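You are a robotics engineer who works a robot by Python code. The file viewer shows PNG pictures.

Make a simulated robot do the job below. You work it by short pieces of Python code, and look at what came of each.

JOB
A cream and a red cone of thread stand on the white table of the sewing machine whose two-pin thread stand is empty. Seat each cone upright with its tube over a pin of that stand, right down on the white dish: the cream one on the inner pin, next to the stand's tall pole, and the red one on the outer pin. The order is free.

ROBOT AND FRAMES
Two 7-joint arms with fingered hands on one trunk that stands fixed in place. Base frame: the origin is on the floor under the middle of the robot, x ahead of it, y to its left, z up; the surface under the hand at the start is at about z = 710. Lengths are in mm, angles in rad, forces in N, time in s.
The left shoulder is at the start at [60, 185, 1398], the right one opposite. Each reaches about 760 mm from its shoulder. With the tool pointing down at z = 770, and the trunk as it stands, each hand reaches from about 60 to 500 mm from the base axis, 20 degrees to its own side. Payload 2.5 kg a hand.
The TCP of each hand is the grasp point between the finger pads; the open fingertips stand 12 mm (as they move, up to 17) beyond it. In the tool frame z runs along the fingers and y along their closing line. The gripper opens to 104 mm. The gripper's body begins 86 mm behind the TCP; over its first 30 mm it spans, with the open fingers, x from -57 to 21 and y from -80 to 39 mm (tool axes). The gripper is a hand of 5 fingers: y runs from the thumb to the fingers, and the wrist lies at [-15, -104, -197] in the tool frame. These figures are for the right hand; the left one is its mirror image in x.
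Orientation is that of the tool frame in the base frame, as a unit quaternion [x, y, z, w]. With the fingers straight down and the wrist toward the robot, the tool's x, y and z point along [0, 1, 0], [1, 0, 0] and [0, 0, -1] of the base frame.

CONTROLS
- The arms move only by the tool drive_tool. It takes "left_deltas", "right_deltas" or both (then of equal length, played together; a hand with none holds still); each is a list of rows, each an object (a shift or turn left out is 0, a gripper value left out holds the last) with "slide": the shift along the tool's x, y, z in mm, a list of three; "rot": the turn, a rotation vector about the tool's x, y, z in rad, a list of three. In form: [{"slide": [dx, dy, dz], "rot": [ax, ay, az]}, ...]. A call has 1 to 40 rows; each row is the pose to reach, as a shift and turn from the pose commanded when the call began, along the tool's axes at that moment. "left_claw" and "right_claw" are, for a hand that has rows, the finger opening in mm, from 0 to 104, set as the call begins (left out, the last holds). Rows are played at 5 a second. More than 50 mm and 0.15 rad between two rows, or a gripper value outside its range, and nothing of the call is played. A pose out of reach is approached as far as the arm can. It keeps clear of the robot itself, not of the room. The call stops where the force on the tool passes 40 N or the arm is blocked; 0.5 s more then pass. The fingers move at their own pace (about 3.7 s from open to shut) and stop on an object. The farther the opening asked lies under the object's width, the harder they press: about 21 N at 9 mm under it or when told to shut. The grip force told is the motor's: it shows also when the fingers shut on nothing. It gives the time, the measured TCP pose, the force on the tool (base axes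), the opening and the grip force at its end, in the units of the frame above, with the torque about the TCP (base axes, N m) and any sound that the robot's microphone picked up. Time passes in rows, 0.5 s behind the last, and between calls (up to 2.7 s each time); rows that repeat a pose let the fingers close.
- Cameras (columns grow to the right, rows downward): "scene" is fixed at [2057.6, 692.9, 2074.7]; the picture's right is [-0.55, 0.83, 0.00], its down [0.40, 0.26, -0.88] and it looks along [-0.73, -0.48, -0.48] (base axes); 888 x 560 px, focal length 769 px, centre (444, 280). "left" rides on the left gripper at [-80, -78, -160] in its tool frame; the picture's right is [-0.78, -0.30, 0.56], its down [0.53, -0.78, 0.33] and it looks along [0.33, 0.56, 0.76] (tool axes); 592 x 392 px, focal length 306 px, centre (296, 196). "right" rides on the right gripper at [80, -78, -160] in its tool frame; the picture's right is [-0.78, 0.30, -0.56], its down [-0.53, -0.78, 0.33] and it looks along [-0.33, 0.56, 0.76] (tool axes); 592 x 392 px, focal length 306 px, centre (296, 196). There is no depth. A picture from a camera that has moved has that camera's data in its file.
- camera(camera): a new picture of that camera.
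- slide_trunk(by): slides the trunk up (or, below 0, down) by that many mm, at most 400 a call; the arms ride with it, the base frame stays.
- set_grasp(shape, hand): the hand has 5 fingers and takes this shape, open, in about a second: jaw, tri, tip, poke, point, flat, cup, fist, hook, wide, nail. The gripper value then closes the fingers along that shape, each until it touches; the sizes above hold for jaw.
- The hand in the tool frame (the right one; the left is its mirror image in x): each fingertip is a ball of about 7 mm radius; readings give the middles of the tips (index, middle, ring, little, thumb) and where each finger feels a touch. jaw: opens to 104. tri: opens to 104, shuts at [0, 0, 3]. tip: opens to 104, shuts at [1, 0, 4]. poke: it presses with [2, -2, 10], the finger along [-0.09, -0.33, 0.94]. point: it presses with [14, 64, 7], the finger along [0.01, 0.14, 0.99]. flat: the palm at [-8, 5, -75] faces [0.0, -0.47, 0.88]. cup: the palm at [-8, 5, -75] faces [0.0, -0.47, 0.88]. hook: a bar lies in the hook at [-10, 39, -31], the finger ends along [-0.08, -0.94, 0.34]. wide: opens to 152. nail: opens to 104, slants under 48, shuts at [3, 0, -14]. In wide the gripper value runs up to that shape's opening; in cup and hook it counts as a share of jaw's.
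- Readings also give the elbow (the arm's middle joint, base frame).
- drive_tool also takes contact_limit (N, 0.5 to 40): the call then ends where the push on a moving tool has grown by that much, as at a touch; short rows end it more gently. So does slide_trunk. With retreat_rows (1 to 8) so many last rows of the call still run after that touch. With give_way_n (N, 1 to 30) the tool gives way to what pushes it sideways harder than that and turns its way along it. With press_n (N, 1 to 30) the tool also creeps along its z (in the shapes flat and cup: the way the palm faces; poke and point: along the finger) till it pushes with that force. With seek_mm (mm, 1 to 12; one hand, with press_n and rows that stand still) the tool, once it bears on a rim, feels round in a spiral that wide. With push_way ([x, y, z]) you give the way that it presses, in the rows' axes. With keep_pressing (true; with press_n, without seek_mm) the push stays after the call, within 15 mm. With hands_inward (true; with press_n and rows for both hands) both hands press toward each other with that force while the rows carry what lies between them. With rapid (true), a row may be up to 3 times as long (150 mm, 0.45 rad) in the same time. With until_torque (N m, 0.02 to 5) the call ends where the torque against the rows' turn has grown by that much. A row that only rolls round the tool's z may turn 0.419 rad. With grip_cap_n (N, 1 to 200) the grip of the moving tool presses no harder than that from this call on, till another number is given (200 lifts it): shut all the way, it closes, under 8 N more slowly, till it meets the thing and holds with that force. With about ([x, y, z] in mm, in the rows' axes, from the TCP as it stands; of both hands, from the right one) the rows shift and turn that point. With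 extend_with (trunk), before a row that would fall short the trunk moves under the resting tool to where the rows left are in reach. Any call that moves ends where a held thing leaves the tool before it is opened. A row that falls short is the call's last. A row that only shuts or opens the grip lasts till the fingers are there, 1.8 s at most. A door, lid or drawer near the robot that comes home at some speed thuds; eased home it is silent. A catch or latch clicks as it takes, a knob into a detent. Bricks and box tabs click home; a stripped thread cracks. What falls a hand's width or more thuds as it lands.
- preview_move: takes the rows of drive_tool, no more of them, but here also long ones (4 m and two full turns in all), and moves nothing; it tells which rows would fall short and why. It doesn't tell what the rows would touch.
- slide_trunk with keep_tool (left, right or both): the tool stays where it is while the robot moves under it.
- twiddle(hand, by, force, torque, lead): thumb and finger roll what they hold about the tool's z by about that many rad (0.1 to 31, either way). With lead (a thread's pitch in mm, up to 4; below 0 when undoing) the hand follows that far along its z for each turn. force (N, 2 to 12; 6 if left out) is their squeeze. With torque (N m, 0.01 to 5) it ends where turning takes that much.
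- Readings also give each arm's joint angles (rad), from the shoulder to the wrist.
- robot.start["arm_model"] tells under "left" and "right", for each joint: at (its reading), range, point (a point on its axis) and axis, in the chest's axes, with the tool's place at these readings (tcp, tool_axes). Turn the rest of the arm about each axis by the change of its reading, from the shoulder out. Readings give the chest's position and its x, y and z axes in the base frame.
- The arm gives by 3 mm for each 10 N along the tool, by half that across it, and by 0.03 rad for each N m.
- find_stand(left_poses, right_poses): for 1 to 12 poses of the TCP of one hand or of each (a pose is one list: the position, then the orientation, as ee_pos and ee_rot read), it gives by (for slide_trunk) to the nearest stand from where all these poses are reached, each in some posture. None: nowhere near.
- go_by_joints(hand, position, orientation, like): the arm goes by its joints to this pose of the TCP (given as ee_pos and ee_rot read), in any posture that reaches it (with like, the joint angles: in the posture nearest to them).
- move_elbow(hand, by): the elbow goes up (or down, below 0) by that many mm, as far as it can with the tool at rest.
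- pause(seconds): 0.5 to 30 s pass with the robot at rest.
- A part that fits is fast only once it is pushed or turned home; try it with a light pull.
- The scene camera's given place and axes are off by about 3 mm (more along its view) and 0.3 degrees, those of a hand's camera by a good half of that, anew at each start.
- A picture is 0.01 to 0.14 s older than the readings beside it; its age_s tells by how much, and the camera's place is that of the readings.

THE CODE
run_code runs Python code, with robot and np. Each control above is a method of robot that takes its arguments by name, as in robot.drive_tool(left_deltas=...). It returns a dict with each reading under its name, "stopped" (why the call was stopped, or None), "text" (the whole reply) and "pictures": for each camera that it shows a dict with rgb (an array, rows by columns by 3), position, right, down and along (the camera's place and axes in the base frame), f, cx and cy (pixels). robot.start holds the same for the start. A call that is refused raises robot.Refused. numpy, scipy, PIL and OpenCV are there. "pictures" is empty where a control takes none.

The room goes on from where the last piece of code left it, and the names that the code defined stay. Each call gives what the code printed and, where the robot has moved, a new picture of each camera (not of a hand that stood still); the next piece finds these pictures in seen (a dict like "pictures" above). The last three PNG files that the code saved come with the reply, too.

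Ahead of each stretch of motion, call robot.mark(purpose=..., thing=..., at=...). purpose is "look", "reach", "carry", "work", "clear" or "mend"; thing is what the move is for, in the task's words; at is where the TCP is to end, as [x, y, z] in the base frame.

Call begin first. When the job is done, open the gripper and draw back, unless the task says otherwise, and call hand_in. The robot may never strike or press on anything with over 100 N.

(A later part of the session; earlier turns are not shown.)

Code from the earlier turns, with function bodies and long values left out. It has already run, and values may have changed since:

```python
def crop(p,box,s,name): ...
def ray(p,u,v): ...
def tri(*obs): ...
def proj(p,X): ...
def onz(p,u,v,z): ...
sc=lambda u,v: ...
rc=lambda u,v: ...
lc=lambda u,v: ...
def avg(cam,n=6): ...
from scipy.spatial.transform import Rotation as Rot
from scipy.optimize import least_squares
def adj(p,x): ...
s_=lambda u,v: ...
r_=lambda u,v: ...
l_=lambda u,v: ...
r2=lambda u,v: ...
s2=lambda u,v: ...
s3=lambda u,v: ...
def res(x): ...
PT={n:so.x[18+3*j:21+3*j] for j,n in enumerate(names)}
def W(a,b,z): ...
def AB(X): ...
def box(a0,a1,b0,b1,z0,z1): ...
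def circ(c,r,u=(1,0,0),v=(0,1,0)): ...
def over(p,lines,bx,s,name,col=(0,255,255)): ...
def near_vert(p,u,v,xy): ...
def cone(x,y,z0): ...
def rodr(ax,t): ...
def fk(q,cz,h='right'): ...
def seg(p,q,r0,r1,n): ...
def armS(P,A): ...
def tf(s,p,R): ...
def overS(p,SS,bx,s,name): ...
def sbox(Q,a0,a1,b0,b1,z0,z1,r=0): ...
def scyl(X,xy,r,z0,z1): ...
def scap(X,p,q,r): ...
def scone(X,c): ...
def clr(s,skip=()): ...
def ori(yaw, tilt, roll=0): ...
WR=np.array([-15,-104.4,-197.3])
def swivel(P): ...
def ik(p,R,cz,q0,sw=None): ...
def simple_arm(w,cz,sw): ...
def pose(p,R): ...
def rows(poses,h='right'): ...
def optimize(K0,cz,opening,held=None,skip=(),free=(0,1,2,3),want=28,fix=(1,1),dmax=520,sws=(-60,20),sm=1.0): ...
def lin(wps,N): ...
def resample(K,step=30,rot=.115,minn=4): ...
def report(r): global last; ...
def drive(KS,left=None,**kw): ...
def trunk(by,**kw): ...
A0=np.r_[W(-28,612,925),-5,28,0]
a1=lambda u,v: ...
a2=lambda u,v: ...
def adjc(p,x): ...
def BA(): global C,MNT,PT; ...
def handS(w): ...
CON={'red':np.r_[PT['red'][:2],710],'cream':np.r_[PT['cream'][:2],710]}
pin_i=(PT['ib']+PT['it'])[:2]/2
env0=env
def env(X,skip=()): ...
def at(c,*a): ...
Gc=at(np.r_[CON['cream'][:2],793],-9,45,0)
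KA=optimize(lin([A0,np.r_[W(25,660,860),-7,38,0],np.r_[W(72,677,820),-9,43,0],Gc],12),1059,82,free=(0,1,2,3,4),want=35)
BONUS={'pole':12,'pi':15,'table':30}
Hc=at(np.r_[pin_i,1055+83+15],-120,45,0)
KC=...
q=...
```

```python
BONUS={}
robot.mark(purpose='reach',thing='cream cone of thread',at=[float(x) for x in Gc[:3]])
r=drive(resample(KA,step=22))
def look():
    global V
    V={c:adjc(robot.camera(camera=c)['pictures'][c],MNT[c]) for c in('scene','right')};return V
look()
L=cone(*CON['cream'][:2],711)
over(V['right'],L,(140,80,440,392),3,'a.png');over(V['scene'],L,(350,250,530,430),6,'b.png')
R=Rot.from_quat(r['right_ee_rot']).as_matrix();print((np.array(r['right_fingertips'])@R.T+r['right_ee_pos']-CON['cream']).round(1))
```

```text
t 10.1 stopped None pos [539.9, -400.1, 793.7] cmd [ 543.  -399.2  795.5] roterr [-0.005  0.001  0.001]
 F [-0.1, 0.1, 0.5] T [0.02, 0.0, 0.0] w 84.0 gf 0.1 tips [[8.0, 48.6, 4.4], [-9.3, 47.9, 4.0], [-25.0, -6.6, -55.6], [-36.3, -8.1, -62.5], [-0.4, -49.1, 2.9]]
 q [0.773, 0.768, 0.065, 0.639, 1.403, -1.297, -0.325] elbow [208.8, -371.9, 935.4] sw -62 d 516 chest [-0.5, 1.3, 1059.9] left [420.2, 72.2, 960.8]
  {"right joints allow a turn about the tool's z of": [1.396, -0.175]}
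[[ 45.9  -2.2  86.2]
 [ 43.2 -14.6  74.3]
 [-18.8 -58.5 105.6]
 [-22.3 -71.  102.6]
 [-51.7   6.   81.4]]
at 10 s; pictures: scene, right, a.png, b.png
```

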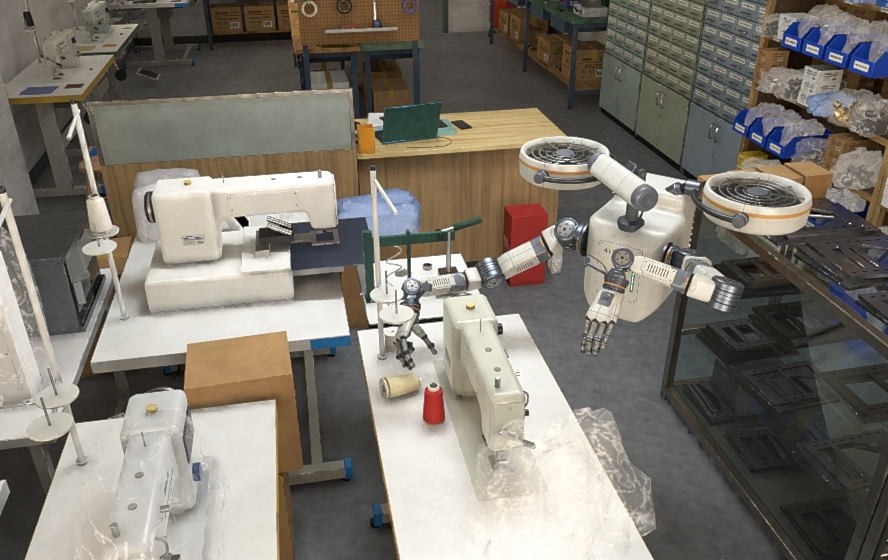

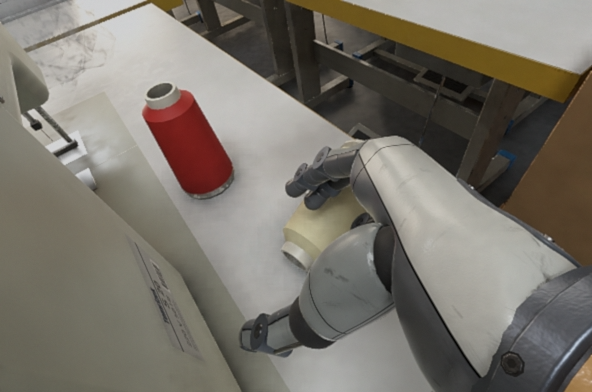

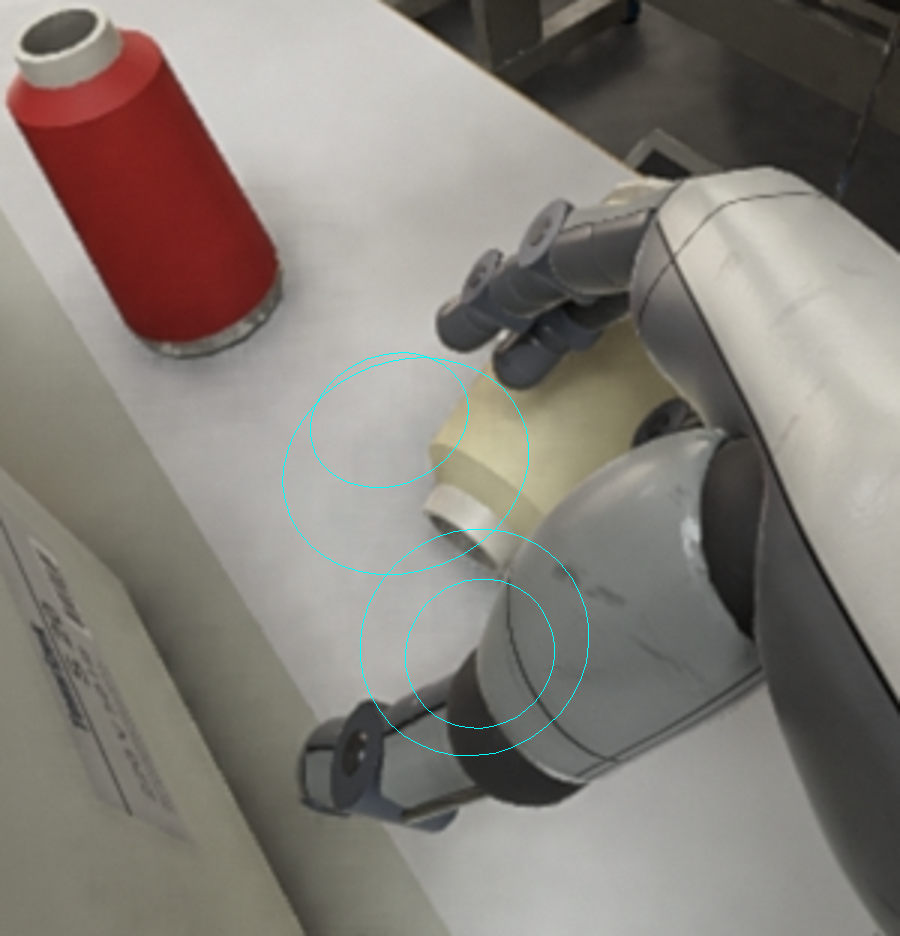

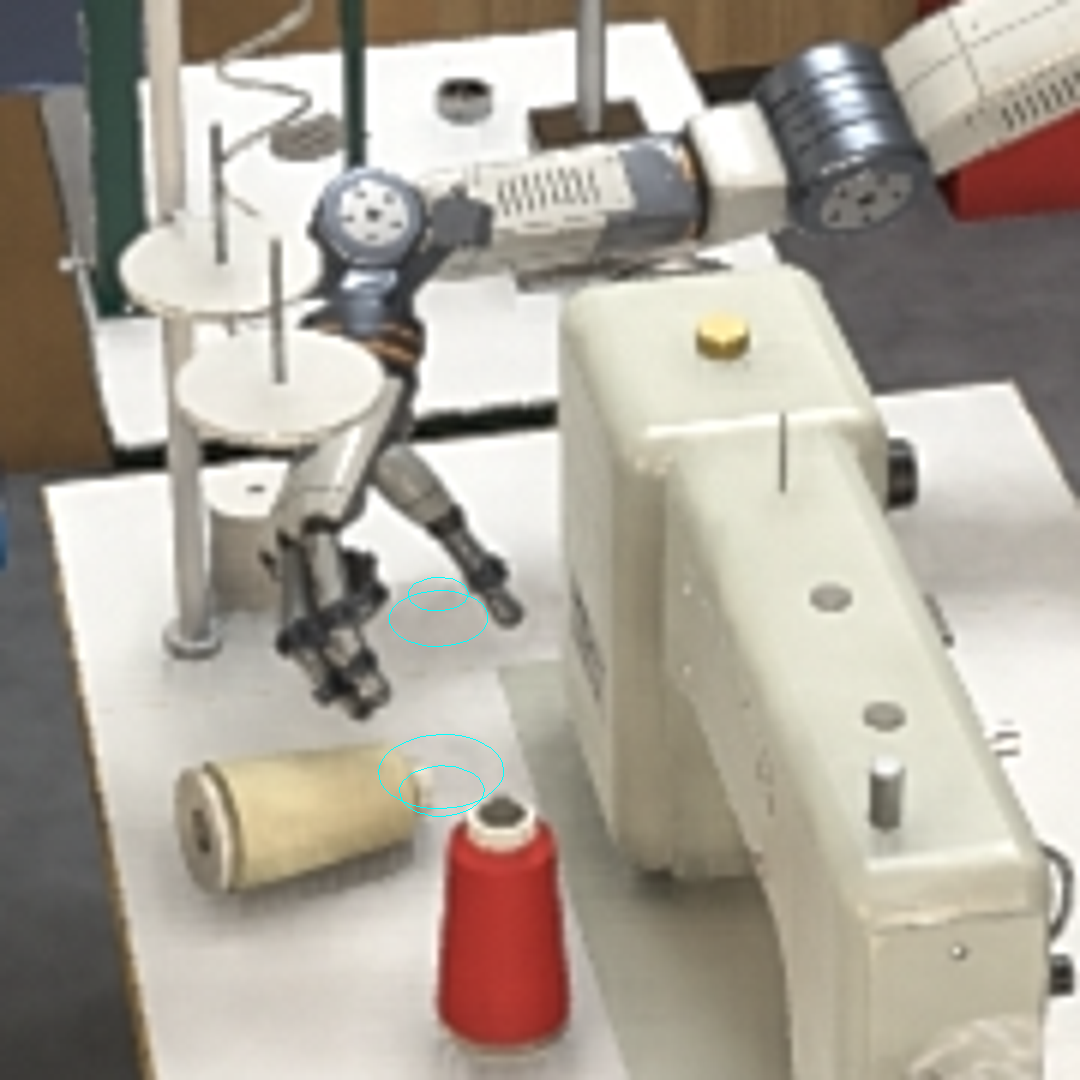

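```python
print(last['text'])
Va=dict(V)
r=robot.camera(camera='scene');print(r['text'])
V={c:adjc(avg(c,4),MNT[c]) for c in('scene','right')}
crop(V['scene'],(365,355,445,415),12,'a.png');crop(Va['scene'],(365,355,445,415),12,'b.png');crop(V['right'],(240,110,420,290),6,'c.png')
```

```text
time_s: 10.1
left_ee_pos: [420.2, 72.2, 960.8]
left_ee_rot: [0.707, 0.707, 0.001, 0.0]
left_contact_force: [0.3, -0.2, -0.1]
left_torque: [0.01, 0.04, -0.01]
left_grip_width: 103.8
left_grasp_force: 0.1
left_shape: jaw
left_fingertips: [[-5.5, 58.8, 3.2], [11.8, 58.5, 3.2], [28.1, 59.7, -0.1], [43.3, 57.0, -18.3], [-0.2, -58.3, 2.3]]
left_joint angles: [1.81, 0.688, -1.428, 2.133, -1.899, 1.634, -1.73]
left_elbow: [272.3, 343.1, 1117.1]
right_ee_pos: [539.9, -400.1, 793.7]
right_ee_rot: [0.703, 0.601, 0.289, -0.247]
right_contact_force: [-0.1, 0.1, 0.5]
right_torque: [0.02, 0.0, 0.0]
right_grip_width: 84.0
right_grasp_force: 0.1
right_shape: tri
right_fingertips: [[8.0, 48.6, 4.4], [-9.3, 47.9, 4.0], [-25.0, -6.6, -55.6], [-36.3, -8.1, -62.5], [-0.4, -49.1, 2.9]]
right_joint angles: [0.773, 0.768, 0.065, 0.639, 1.403, -1.297, -0.325]
right_elbow: [208.8, -371.9, 935.4]
right joints allow a turn about the tool's z of: [1.396, -0.175]
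trunk travel left (down, up): [-453.0, 487.0]
chest position: [-0.5, 1.3, 1059.9]
chest axes: [[1.0, 0.0, 0.0], [0.0, 1.0, 0.0], [0.0, 0.0, 1.0]]
taken
scene [array([2057.6,  692.9, 2074.7]), array([2057.6,  692.9, 2074.7]), array([2057.6,  692.9, 2074.7])] [-0.7321 -0.4824 -0.4809]
right [array([ 455.9, -445.1,  963.4]), array([ 455.9, -445.1,  963.4]), array([ 455.9, -445.1,  963.4])] [ 0.5961  0.2075 -0.7756]
at 10 s; pictures: a.png, b.png, c.png
```

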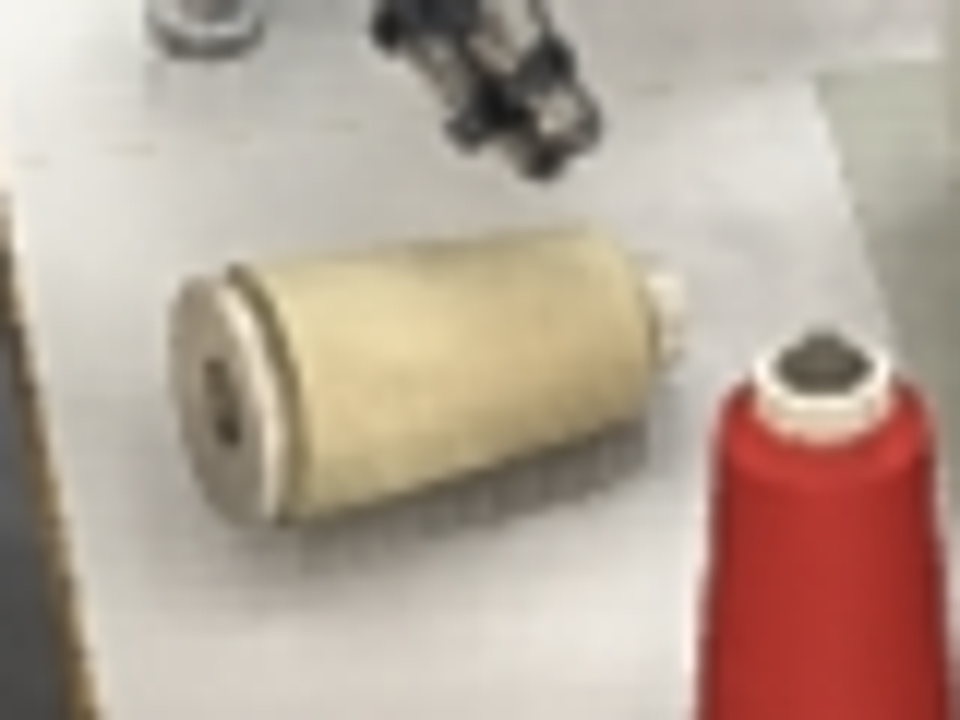

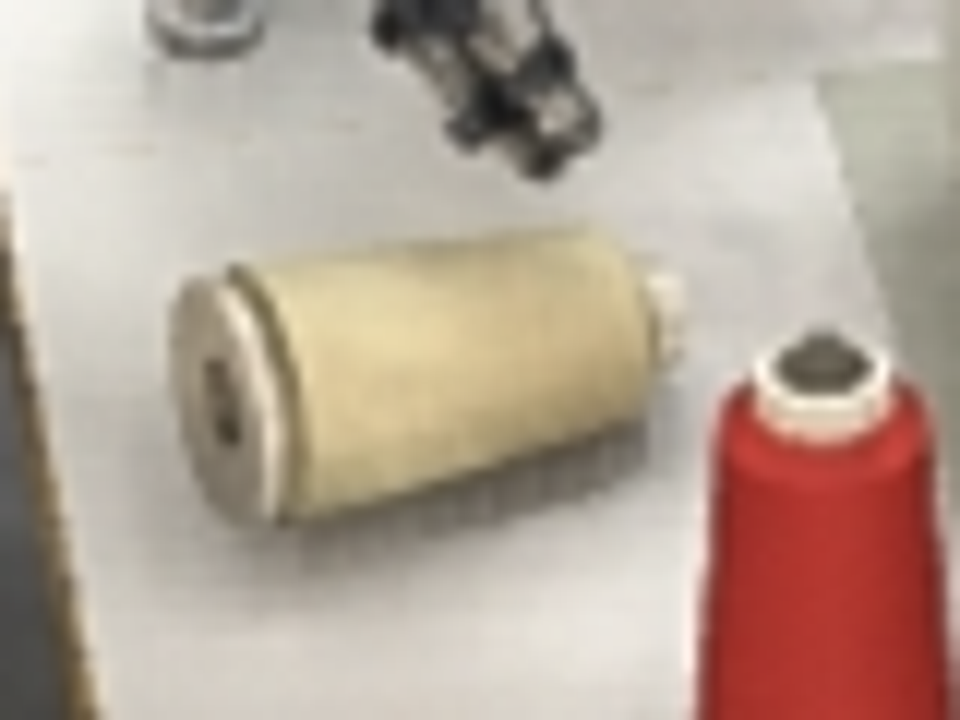

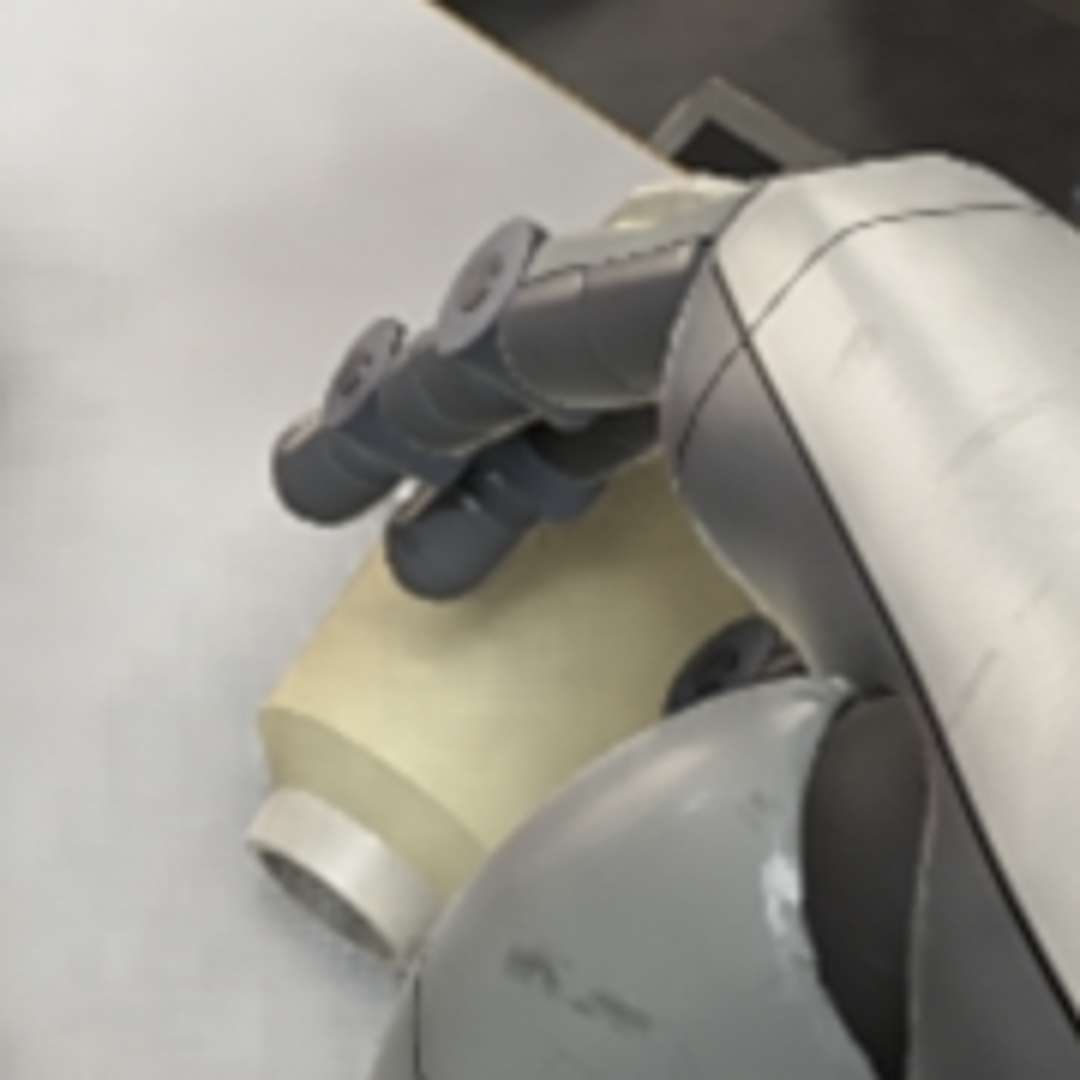

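```python
def coneL(B,u):
    u=u/np.linalg.norm(u);e1=np.cross(u,[0.01,0.02,1.]) if abs(u[2])<.9 else np.cross(u,[1.,0,0]);e1/=np.linalg.norm(e1);e2=np.cross(u,e1)
    return [circ(B+u*h,r,e1,e2) for h,r in[(0,11),(0,30),(9,31),(104,24),(119,14.5),(119,11)]]
Bc=onz(V['scene'],383.5,388.5,741.5);Tc=onz(V['right'],293.7,259.5,733)
print(Bc,AB(Bc),Tc,AB(Tc),np.linalg.norm(Tc-Bc),tri((V['right'],293.7,259.5),(V['scene'],365+668/12,355+322/12)))
uc=(Tc-Bc)/np.linalg.norm(Tc-Bc);print(uc,np.degrees(np.arctan2(uc[1],uc[0])))
for h in(30,50,70,90,104):
    c=Bc+h*uc;print(h,c.round(),AB(c).round(),np.hypot(c[0]-60,c[1]+185))
L=coneL(Bc,uc)+coneL(CON['red'],np.array([0,0,1.]))
over(V['right'],L,(120,60,420,300),4,'a.png');over(V['scene'],L,(365,355,455,435),12,'b.png')
```

```text
[ 667.5 -449.9  741.5] [153.86643559 790.1211173  741.5       ] [ 566.1 -391.7  733. ] [123.31942264 677.26687502 733.        ] 117.22393100386965 (array([ 568. , -390.3,  728.5]), [0.4, 0.4])
[-0.86501109  0.49648565 -0.07251079] 150.1457061444302
30 [ 642. -435.  739.] [146. 761. 739.] 633.0108457690395
50 [ 624. -425.  738.] [141. 742. 738.] 613.1996305884936
70 [ 607. -415.  736.] [136. 723. 736.] 593.3975368963102
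90 [ 590. -405.  735.] [130. 703. 735.] 573.6055093733524
104 [ 578. -398.  734.] [127. 690. 734.] 559.7576512882953
at 10 s; pictures: a.png, b.png
```

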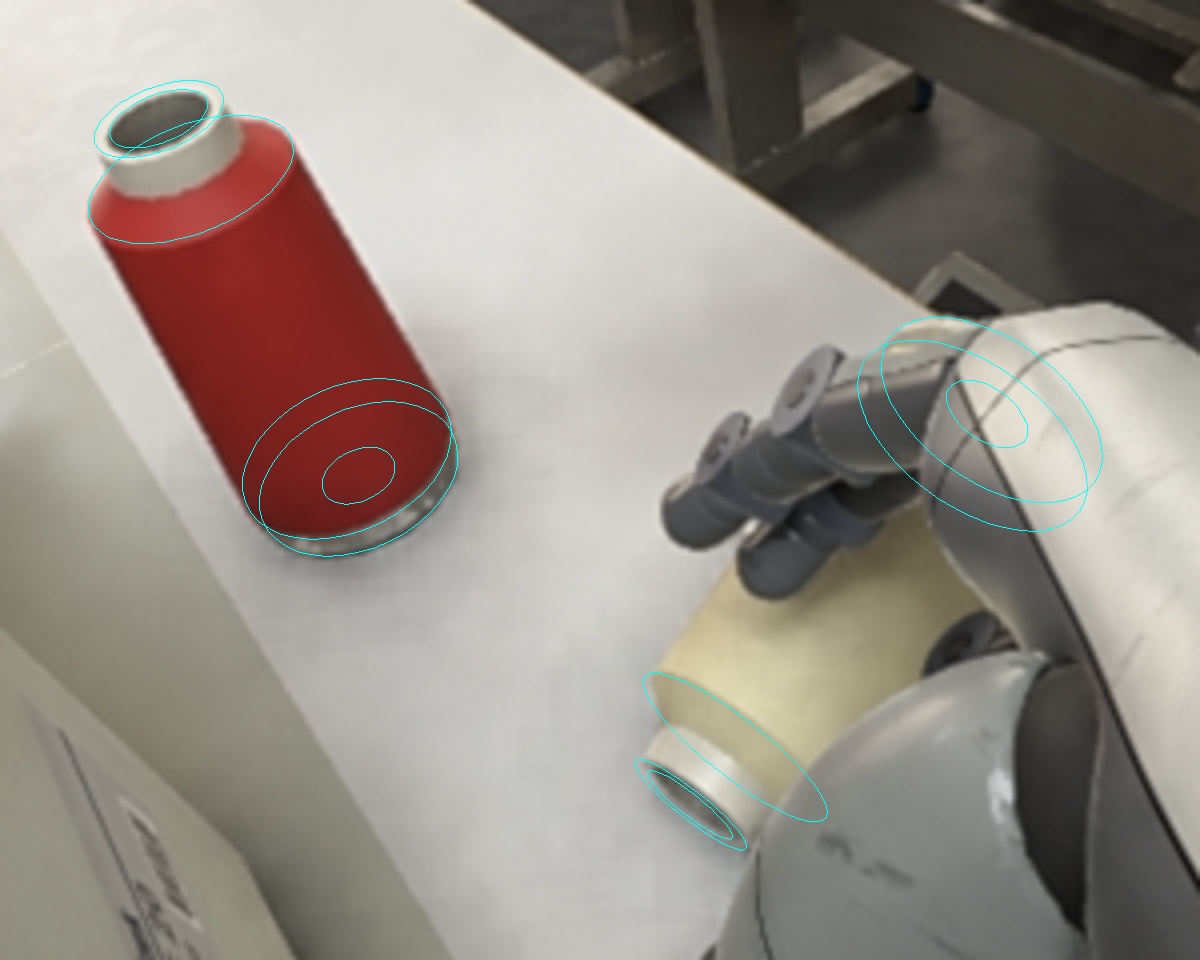

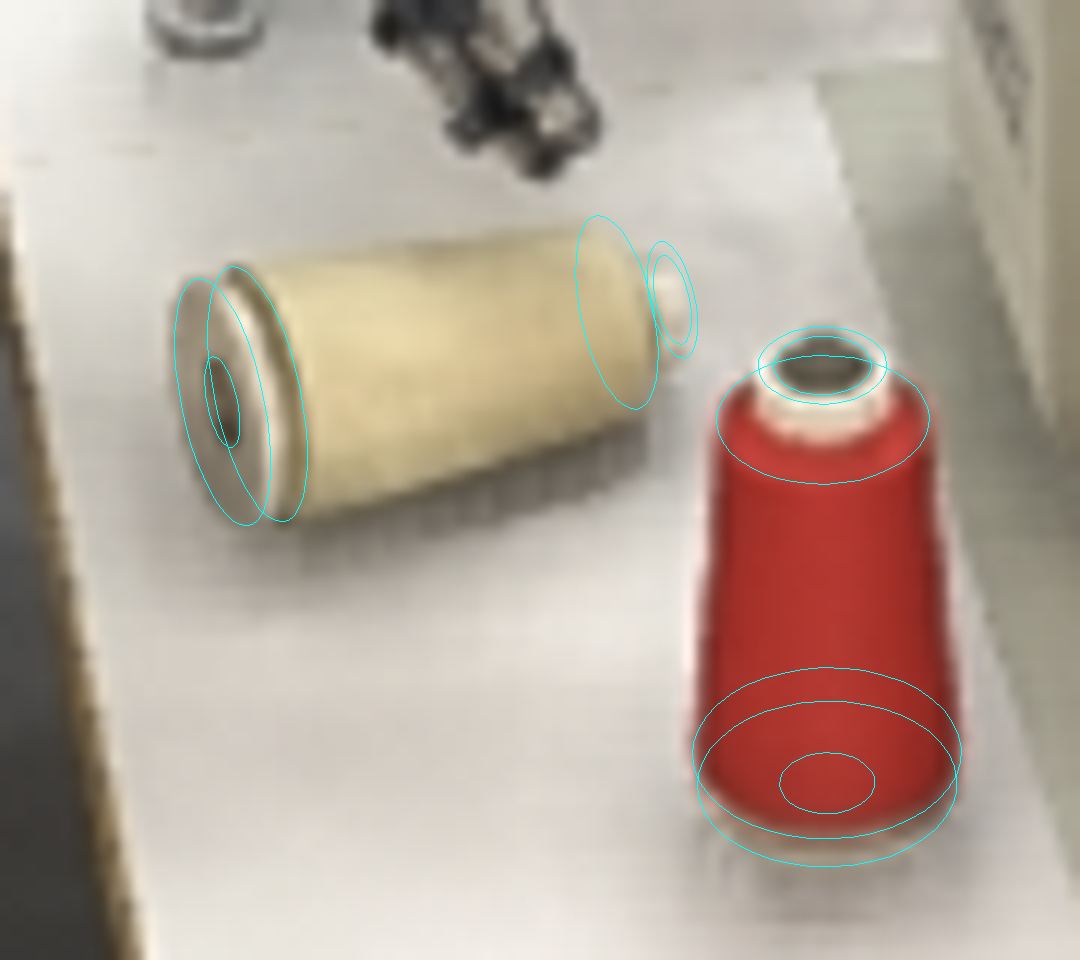

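```python
Bc=onz(V['scene'],383.5,388.5,740.5);Tc=onz(V['right'],293.7,259.5,731);uc=(Tc-Bc)/np.linalg.norm(Tc-Bc);print(Bc,Tc,np.linalg.norm(Tc-Bc),uc)
del CON['cream'];LY={'cream':(Bc,uc)}
def frame(u):
    e1=np.cross(u,[0,0,1.]) if abs(u[2])<.9 else np.cross(u,[1.,0,0]);e1/=np.linalg.norm(e1);return np.array([e1,np.cross(u,e1),u]).T
def env(X,skip=()):
    d=env0(X,skip)
    for n,(B,u) in LY.items():
        if n not in skip:d[n]=scone((X-B)@frame(u),np.zeros(3))
    for k,v in BONUS.items():
        if k in d:d[k]=d[k]+v
    return d
def toK(p,R):
    f=lambda a:Rot.from_matrix(ori(*a)@R.T).as_rotvec()
    return np.r_[p,least_squares(f,[np.degrees(np.arctan2(R[1,1],R[0,1])),0.1,0.1]).x]
def lying(h,teff,phi):
    # grasp with effective upright tilt teff, turned by phi about the cone's axis
    y=np.cross(uc,[0,0,1.]);y/=np.linalg.norm(y);F=np.array([y,np.cross(uc,y),uc]).T
    R=Rot.from_rotvec(-uc*np.radians(phi)).as_matrix()@F@ori(0,teff);return Bc+uc*h-R@[0,0,3.5],R
print(toK(*lying(80,70,10)))
HS=np.vstack(list(handS(78))+[np.r_[WR,40][None]])
out=[]
for h in(70,80,90):
  for teff in range(50,95,2):
    for phi in range(-30,30,5):
        p,R=lying(h,teff,phi);w=p+R@WR;dh=np.hypot(w[0]-60,w[1]+185)
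        if dh>524:continue
        a,d=simple_arm(w,w[2]+30,-55)
        out.append((clr(np.vstack([tf(HS,p,R),a]),('cream','table')),h,teff,phi,round(dh),round(np.hypot(dh,1059-w[2])),AB(w).round(),clr(tf(HS[43:],p,R),[k for k in env0(HS[:1,:3])])))
out.sort(key=lambda o:-o[0][0])
for o in [o for o in out if o[3]<=20][:25]:print(o)
for o in [o for o in out if o[5]<=524 and o[3]<=20][:8]:print('same trunk',o)
R=Rot.from_quat(last['right_ee_rot']).as_matrix()
overS(V['scene'],tf(handS(84)[1],np.array(last['right_ee_pos']),R),(385,310,450,380),14,'a.png');crop(V['scene'],(385,310,450,380),14,'b.png')
overS(V['right'],tf(handS(84)[1][-12:],np.array(last['right_ee_pos']),R),(240,110,440,290),5,'c.png')
```

```text
[ 666.5 -450.8  740.5] [ 567.1 -391.2  731. ] 116.28744558205756 [-0.85477843  0.51252308 -0.08169412]
[ 596.57386784 -409.5383714   737.09480879   59.87848149  -24.75790918
    9.96623268]
((41.9, 'wheel', 20), 90, 60, 20, 475, 515, array([-48., 647., 860.]), (7.2, 'cream', 2))
((40.8, 'col', 20), 80, 62, 20, 491, 528, array([-46., 663., 864.]), (6.1, 'cream', 2))
((40.5, 'col', 3), 90, 58, 20, 469, 511, array([-49., 641., 857.]), (7.6, 'cream', 2))
((40.1, 'wheel', 20), 80, 64, 20, 498, 533, array([-45., 669., 867.]), (5.7, 'cream', 2))
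((39.9, 'col', 20), 70, 62, 20, 501, 537, array([-43., 672., 865.]), (5.3, 'cream', 2))
((39.8, 'wheel', 60), 70, 64, 20, 507, 542, array([-42., 679., 868.]), (4.9, 'cream', 2))
((39.5, 'col', 20), 80, 60, 20, 485, 524, array([-46., 656., 861.]), (6.5, 'cream', 2))
((39.3, 'wheel', 20), 90, 62, 20, 481, 520, array([-48., 653., 864.]), (6.9, 'cream', 2))
((38.8, 'wheel', 20), 80, 66, 20, 504, 538, array([-44., 675., 870.]), (5.2, 'cream', 2))
((38.4, 'col', 20), 80, 58, 20, 479, 520, array([-46., 650., 858.]), (6.8, 'cream', 2))
((38.2, 'col', 20), 70, 60, 20, 495, 533, array([-44., 666., 862.]), (5.7, 'cream', 2))
((38.0, 'wheel', 20), 80, 68, 20, 510, 543, array([-43., 682., 873.]), (4.7, 'cream', 2))
((37.3, 'col', 20), 80, 56, 20, 473, 515, array([-47., 644., 854.]), (7.1, 'cream', 2))
((37.1, 'col', 2), 90, 56, 20, 463, 507, array([-49., 635., 853.]), (7.8, 'cream', 2))
((37.1, 'wheel', 20), 90, 64, 20, 488, 524, array([-47., 659., 867.]), (6.4, 'cream', 2))
((36.6, 'col', 20), 70, 58, 20, 489, 528, array([-44., 660., 858.]), (6.0, 'cream', 2))
((36.0, 'col', 20), 80, 54, 20, 467, 512, array([-47., 638., 850.]), (7.3, 'cream', 2))
((35.4, 'wheel', 20), 90, 66, 20, 494, 529, array([-47., 666., 870.]), (6.0, 'cream', 2))
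((35.1, 'col', 20), 70, 56, 20, 483, 524, array([-44., 654., 855.]), (6.3, 'cream', 2))
((35.0, 'pole', 53), 70, 66, 20, 514, 547, array([-42., 685., 871.]), (4.5, 'cream', 2))
((34.7, 'col', 20), 80, 52, 20, 461, 508, array([-47., 633., 846.]), (7.4, 'cream', 2))
((34.3, 'wheel', 20), 90, 68, 20, 501, 534, array([-46., 672., 872.]), (5.5, 'cream', 2))
((33.7, 'col', 20), 70, 54, 20, 477, 520, array([-45., 648., 851.]), (6.5, 'cream', 2))
((33.6, 'col', 2), 90, 54, 20, 457, 503, array([-49., 629., 849.]), (8.0, 'cream', 2))
((33.6, 'wheel', 20), 90, 70, 20, 507, 540, array([-45., 679., 875.]), (4.9, 'cream', 2))
same trunk ((41.9, 'wheel', 20), 90, 60, 20, 475, 515, array([-48., 647., 860.]), (7.2, 'cream', 2))
same trunk ((40.5, 'col', 3), 90, 58, 20, 469, 511, array([-49., 641., 857.]), (7.6, 'cream', 2))
same trunk ((39.5, 'col', 20), 80, 60, 20, 485, 524, array([-46., 656., 861.]), (6.5, 'cream', 2))
same trunk ((39.3, 'wheel', 20), 90, 62, 20, 481, 520, array([-48., 653., 864.]), (6.9, 'cream', 2))
same trunk ((38.4, 'col', 20), 80, 58, 20, 479, 520, array([-46., 650., 858.]), (6.8, 'cream', 2))
same trunk ((37.3, 'col', 20), 80, 56, 20, 473, 515, array([-47., 644., 854.]), (7.1, 'cream', 2))
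same trunk ((37.1, 'col', 2), 90, 56, 20, 463, 507, array([-49., 635., 853.]), (7.8, 'cream', 2))
same trunk ((37.1, 'wheel', 20), 90, 64, 20, 488, 524, array([-47., 659., 867.]), (6.4, 'cream', 2))
at 10 s; pictures: a.png, b.png, c.png
```

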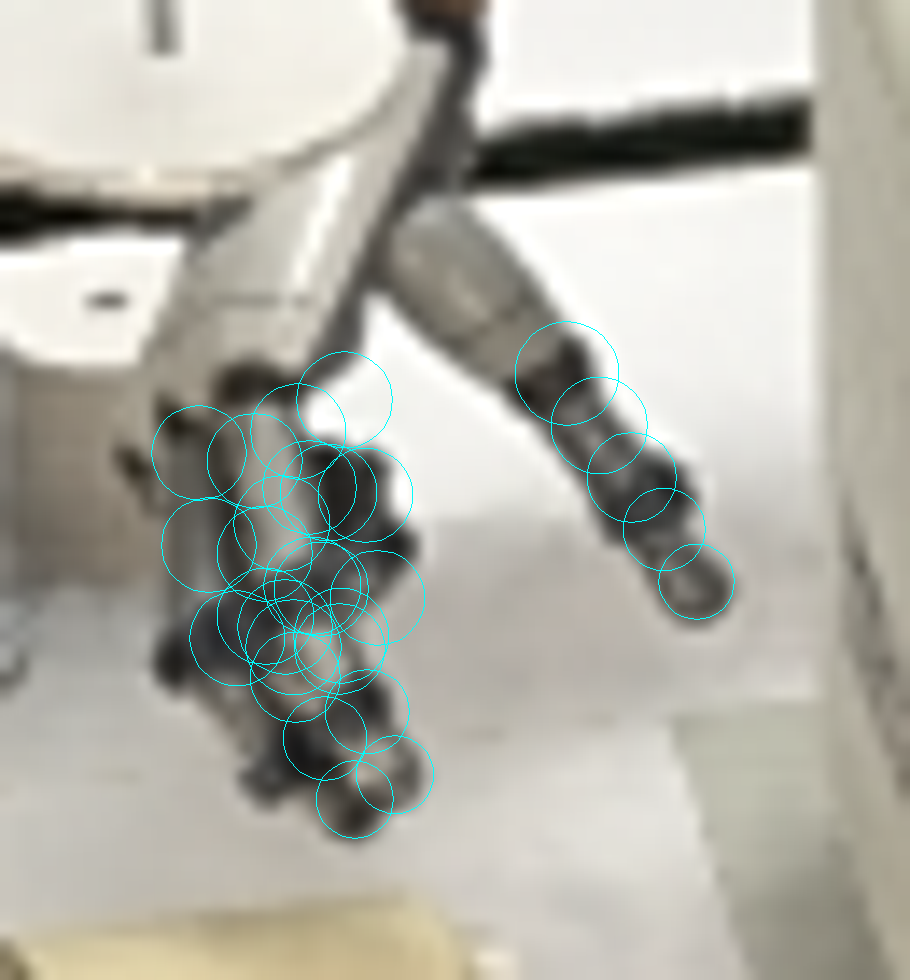

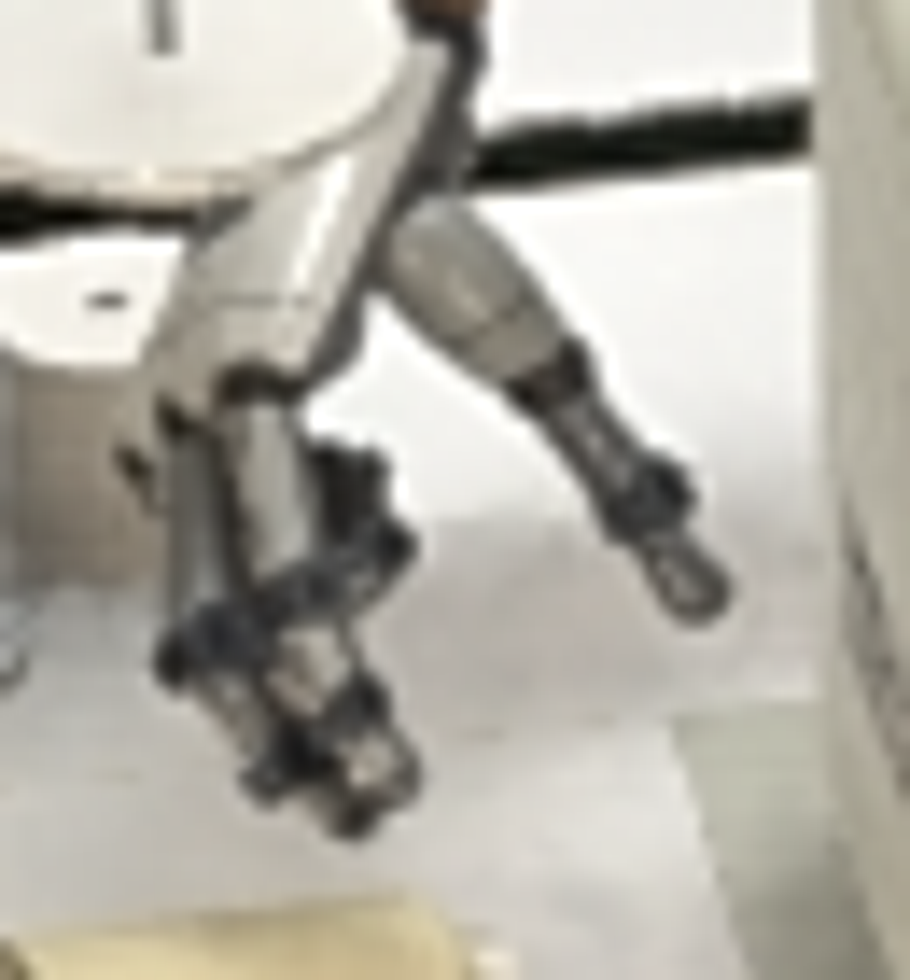

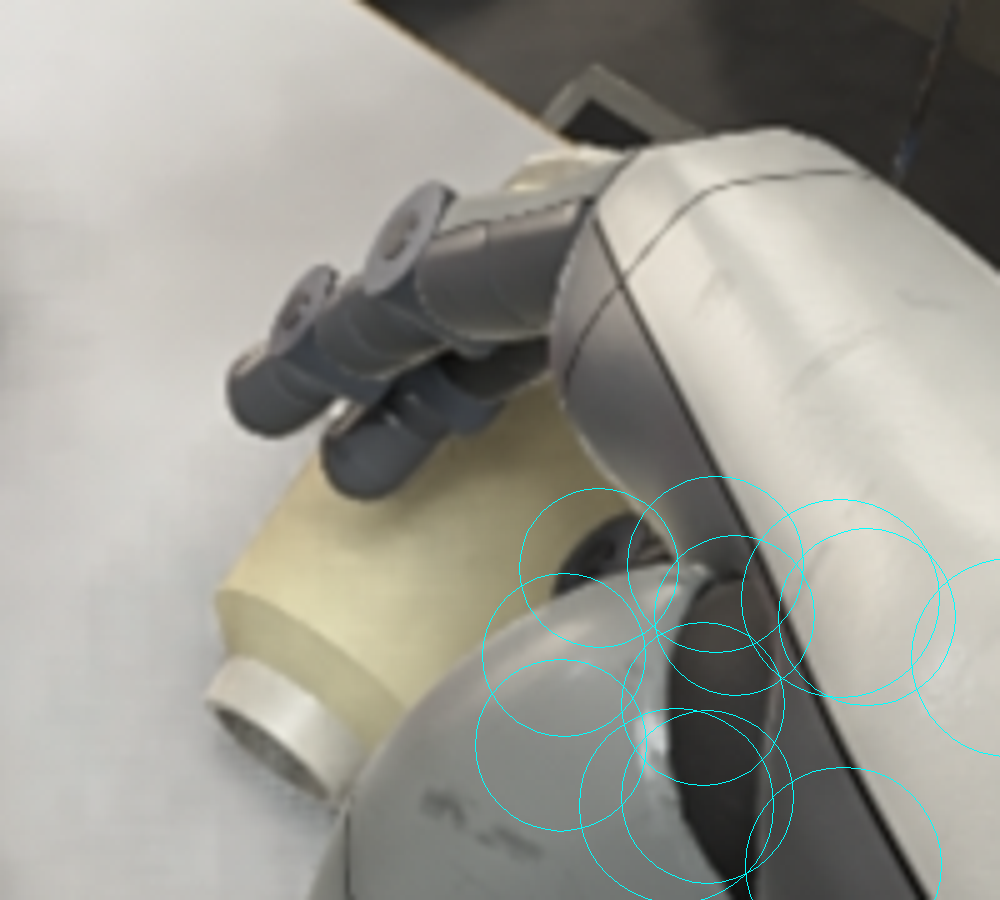

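```python
def coneS(B,u):
    F=frame(u)
    s=np.array([np.r_[21*np.cos(t),21*np.sin(t),8,11] for t in np.arange(10)*np.pi/5]+[np.r_[0,0,h,r] for h,r in[(12,12),(30,30),(50,28.5),(72,27),(96,25)]])
    return tf(s,B,F)
def optimize(K0,cz,opening,held=None,skip=(),free=(0,1,2,3),want=28,fix=(1,1),dmax=520,sws=(-60,20),sm=1.0,show=1):
    K0=np.array(K0,float);N=len(K0);idx=range(fix[0],N-fix[1]);sc_=np.array([1,1,1,3,3,3.])
    hs=np.vstack(list(handS(opening))+[np.r_[WR,40][None]]+([held] if held is not None else []))
    czs=np.broadcast_to(cz,(N,))
    def build(x):
        K=K0.copy();K[np.ix_(idx,free)]=x.reshape(-1,len(free))-2000;return K
    def sph(k,c):
        R=ori(*k[3:]);w=k[:3]+R@WR;s=[tf(hs,k[:3],R)]
        sh=np.array([60,-185,c]);d=np.linalg.norm(w-sh);w2=sh+(w-sh)*min(1,531/d)
        for sw in sws:s.append(simple_arm(w2,c,sw)[0])
        return np.vstack(s),d
    def f(x):
        K=build(x);Sx=[sph(K[i],czs[i]) for i in idx];s=np.vstack([a for a,_ in Sx])
        c=np.min(list(env(s[:,:3],skip).values()),0)-s[:,3]
        pen=(np.maximum(0,want-c)**2/want).reshape(len(idx),-1)
        return np.r_[2*np.linalg.norm(pen,axis=1),[3*max(0,d-dmax) for _,d in Sx],sm*(np.diff(K,2,axis=0)*sc_).ravel(),.15*(np.diff(K,axis=0)*sc_).ravel()]
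    x0=K0[np.ix_(idx,free)].ravel()+2000;m=len(f(x0));n=len(idx);sp=np.zeros((m,len(x0)),int)
    for j,i in enumerate(idx):
        cols=slice(j*len(free),(j+1)*len(free));sp[j,cols]=1;sp[n+j,cols]=1
        sp[2*n+6*max(0,i-2):2*n+6*min(N-2,i+1),cols]=1;o=2*n+6*(N-2);sp[o+6*max(0,i-1):o+6*min(N-1,i+1),cols]=1
    K=build(least_squares(f,x0,jac_sparsity=sp,max_nfev=150,diff_step=1e-6).x)
    for k,c in list(zip(K,czs))[::show]:
        s,d=sph(k,c);print(AB(k[:3]).round(),k[3:].round(),clr(s,skip),round(d))
    return K
def chain(Ks,cz=1059,every=2,q=None):
    q=np.array(last['right_joint angles']) if q is None else q
    for i,k in enumerate(Ks):
        q,e=ik(k[:3],ori(*k[3:]),cz,q);_,_,P,A=fk(q,cz)
        if (len(Ks)-1-i)%every==0:print(q.round(2),round(e,1),round(swivel(P)),clr(armS(P,A))[:2])
    return q
def prev(Ks): print(robot.preview_move(right_deltas=rows([(k[:3],ori(*k[3:])) for k in Ks]))['text'])
p,R=lying(78,55,14);GL=toK(p,R);GL1=toK(p-R@[0,0,1.]*8+[0,0,14]+uc*3,R);print(GL)
BONUS={'cream':16,'table':30}
KM=optimize(np.vstack([lin([Gc,np.r_[W(95,685,800),20,10,25],np.r_[W(112,700,785),50,-28,20],GL1],12),GL]),1059,82,free=range(6),want=34,fix=(1,2),sws=(-60,))
chain(KM);prev(KM[1:])
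```

```text
[ 597.55971234 -410.27229355  736.73642714   60.22007705  -39.82873677
   13.95225657]
[102. 666. 795.] [-9. 45.  0.] (22.6, 'col', 28) 515
[ 91. 669. 798.] [ 1. 35.  5.] (30.9, 'col', 28) 520
[ 81. 671. 800.] [12. 26.  9.] (32.4, 'di', 1) 520
[ 73. 675. 800.] [22. 16. 13.] (28.3, 'wheel', 20) 519
[ 70. 679. 800.] [31.  7. 16.] (28.6, 'wheel', 20) 516
[ 71. 683. 798.] [40. -3. 18.] (33.6, 'wheel', 20) 511
[ 75. 686. 795.] [ 47. -12.  19.] (38.9, 'wheel', 20) 505
[ 82. 690. 791.] [ 53. -20.  19.] (39.8, 'wheel', 20) 500
[ 92. 694. 785.] [ 57. -28.  19.] (36.0, 'wheel', 20) 497
[103. 698. 777.] [ 60. -34.  17.] (28.7, 'wheel', 20) 494
[116. 701. 768.] [ 61. -38.  16.] (22.5, 'wheel', 20) 492
[129. 705. 756.] [ 60. -40.  14.] (21.1, 'wheel', 20) 492
[132. 713. 737.] [ 60. -40.  14.] (21.8, 'wheel', 62) 506
[ 0.77  0.77  0.06  0.66  1.4  -1.3  -0.31] 0.0 -62 (55.6, 'di')
[ 0.9   0.8  -0.02  0.57  1.36 -1.39 -0.79] 0.0 -62 (42.6, 'di')
[ 0.85  0.82 -0.    0.64  1.4  -1.4  -1.19] 0.0 -61 (49.0, 'di')
[ 0.72  0.81  0.07  0.78  1.46 -1.34 -1.49] 0.0 -59 (58.1, 'di')
[ 0.61  0.76  0.13  0.88  1.5  -1.23 -1.76] 0.0 -60 (67.4, 'di')
[ 0.56  0.69  0.14  0.93  1.47 -1.09 -1.92] 0.0 -61 (40.3, 'wheel')
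[ 0.63  0.62  0.11  0.77  1.44 -1.   -2.05] 0.0 -64 (23.7, 'wheel')
every row is in reach
right fingertips at the last pose, as now bent (base frame): [[617.0, -368.0, 739.0], [627.0, -377.0, 750.0], [572.0, -422.0, 790.0], [574.0, -427.0, 802.0], [575.0, -454.0, 721.0]]
at 10 s; pictures: scene
```

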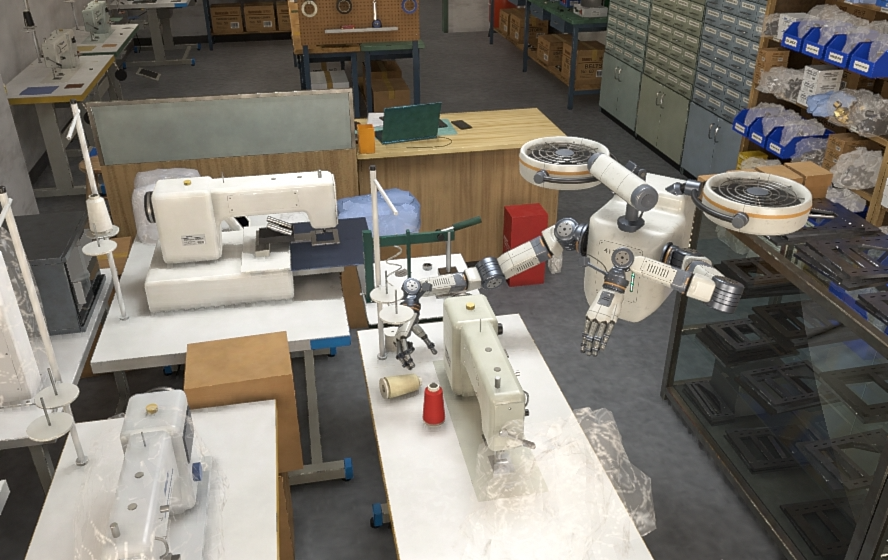

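```python
p,R=lying(78,59,16);GL=toK(p,R);GL1=toK(p-R@[0,0,1.]*14+[0,0,20]-uc*6,R);print(GL)
KM=optimize(lin([Gc,np.r_[W(80,680,800),20,15,15],np.r_[W(90,700,790),50,-20,20],GL1],11),1059,82,free=range(6),want=36,sws=(-60,),dmax=518)
BONUS={}
robot.mark(purpose='mend',thing='cream cone of thread',at=[float(x) for x in GL[:3]])
r=drive(resample(KM,step=18,rot=.10))
look();L=coneL(Bc,uc)
over(V['right'],L,(120,60,450,392),3,'a.png');over(V['scene'],L,(355,300,495,440),8,'b.png')
```

```text
[ 597.65912863 -410.48737297  736.85482232   60.39513395  -35.87390041
   15.94509329]
[102. 666. 795.] [-9. 45.  0.] (22.6, 'col', 28) 515
[ 89. 670. 797.] [-1. 36.  4.] (30.7, 'col', 28) 518
[ 78. 673. 798.] [ 8. 28.  8.] (36.7, 'wheel', 20) 518
[ 69. 677. 798.] [16. 20. 12.] (30.6, 'wheel', 20) 518
[ 64. 682. 796.] [25. 11. 15.] (30.8, 'wheel', 20) 518
[ 63. 687. 792.] [33.  3. 17.] (35.4, 'wheel', 20) 518
[ 66. 692. 787.] [40. -5. 19.] (39.2, 'pole', 2) 518
[ 74. 698. 782.] [ 47. -12.  20.] (41.5, 'wheel', 20) 518
[ 87. 703. 777.] [ 53. -20.  19.] (36.4, 'wheel', 20) 517
[105. 708. 772.] [ 57. -28.  18.] (25.6, 'wheel', 20) 513
[129. 712. 768.] [ 60. -36.  16.] (14.3, 'wheel', 20) 505
t 14.6 stopped None pos [593.1, -414.1, 768.9] cmd [ 594.1 -412.2  768.3] roterr [ 0.002  0.    -0.004]
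 F [-0.8, -0.6, -0.6] T [-0.03, 0.0, -0.02] w 84.0 gf 0.0 tips [[8.0, 48.6, 4.4], [-9.3, 47.9, 4.0], [-25.0, -6.6, -55.6], [-36.3, -8.1, -62.5], [-0.4, -49.1, 2.9]]
 q [0.682, 0.668, 0.096, 0.778, 1.44, -1.103, -1.941] elbow [207.4, -354.3, 909.2] sw -64 d 506 chest [-0.5, 1.3, 1060.0] left [420.2, 72.2, 960.8]
  {"right joints allow a turn about the tool's z of": [1.745, -0.349]}
at 15 s; pictures: scene, right, a.png, b.png
```

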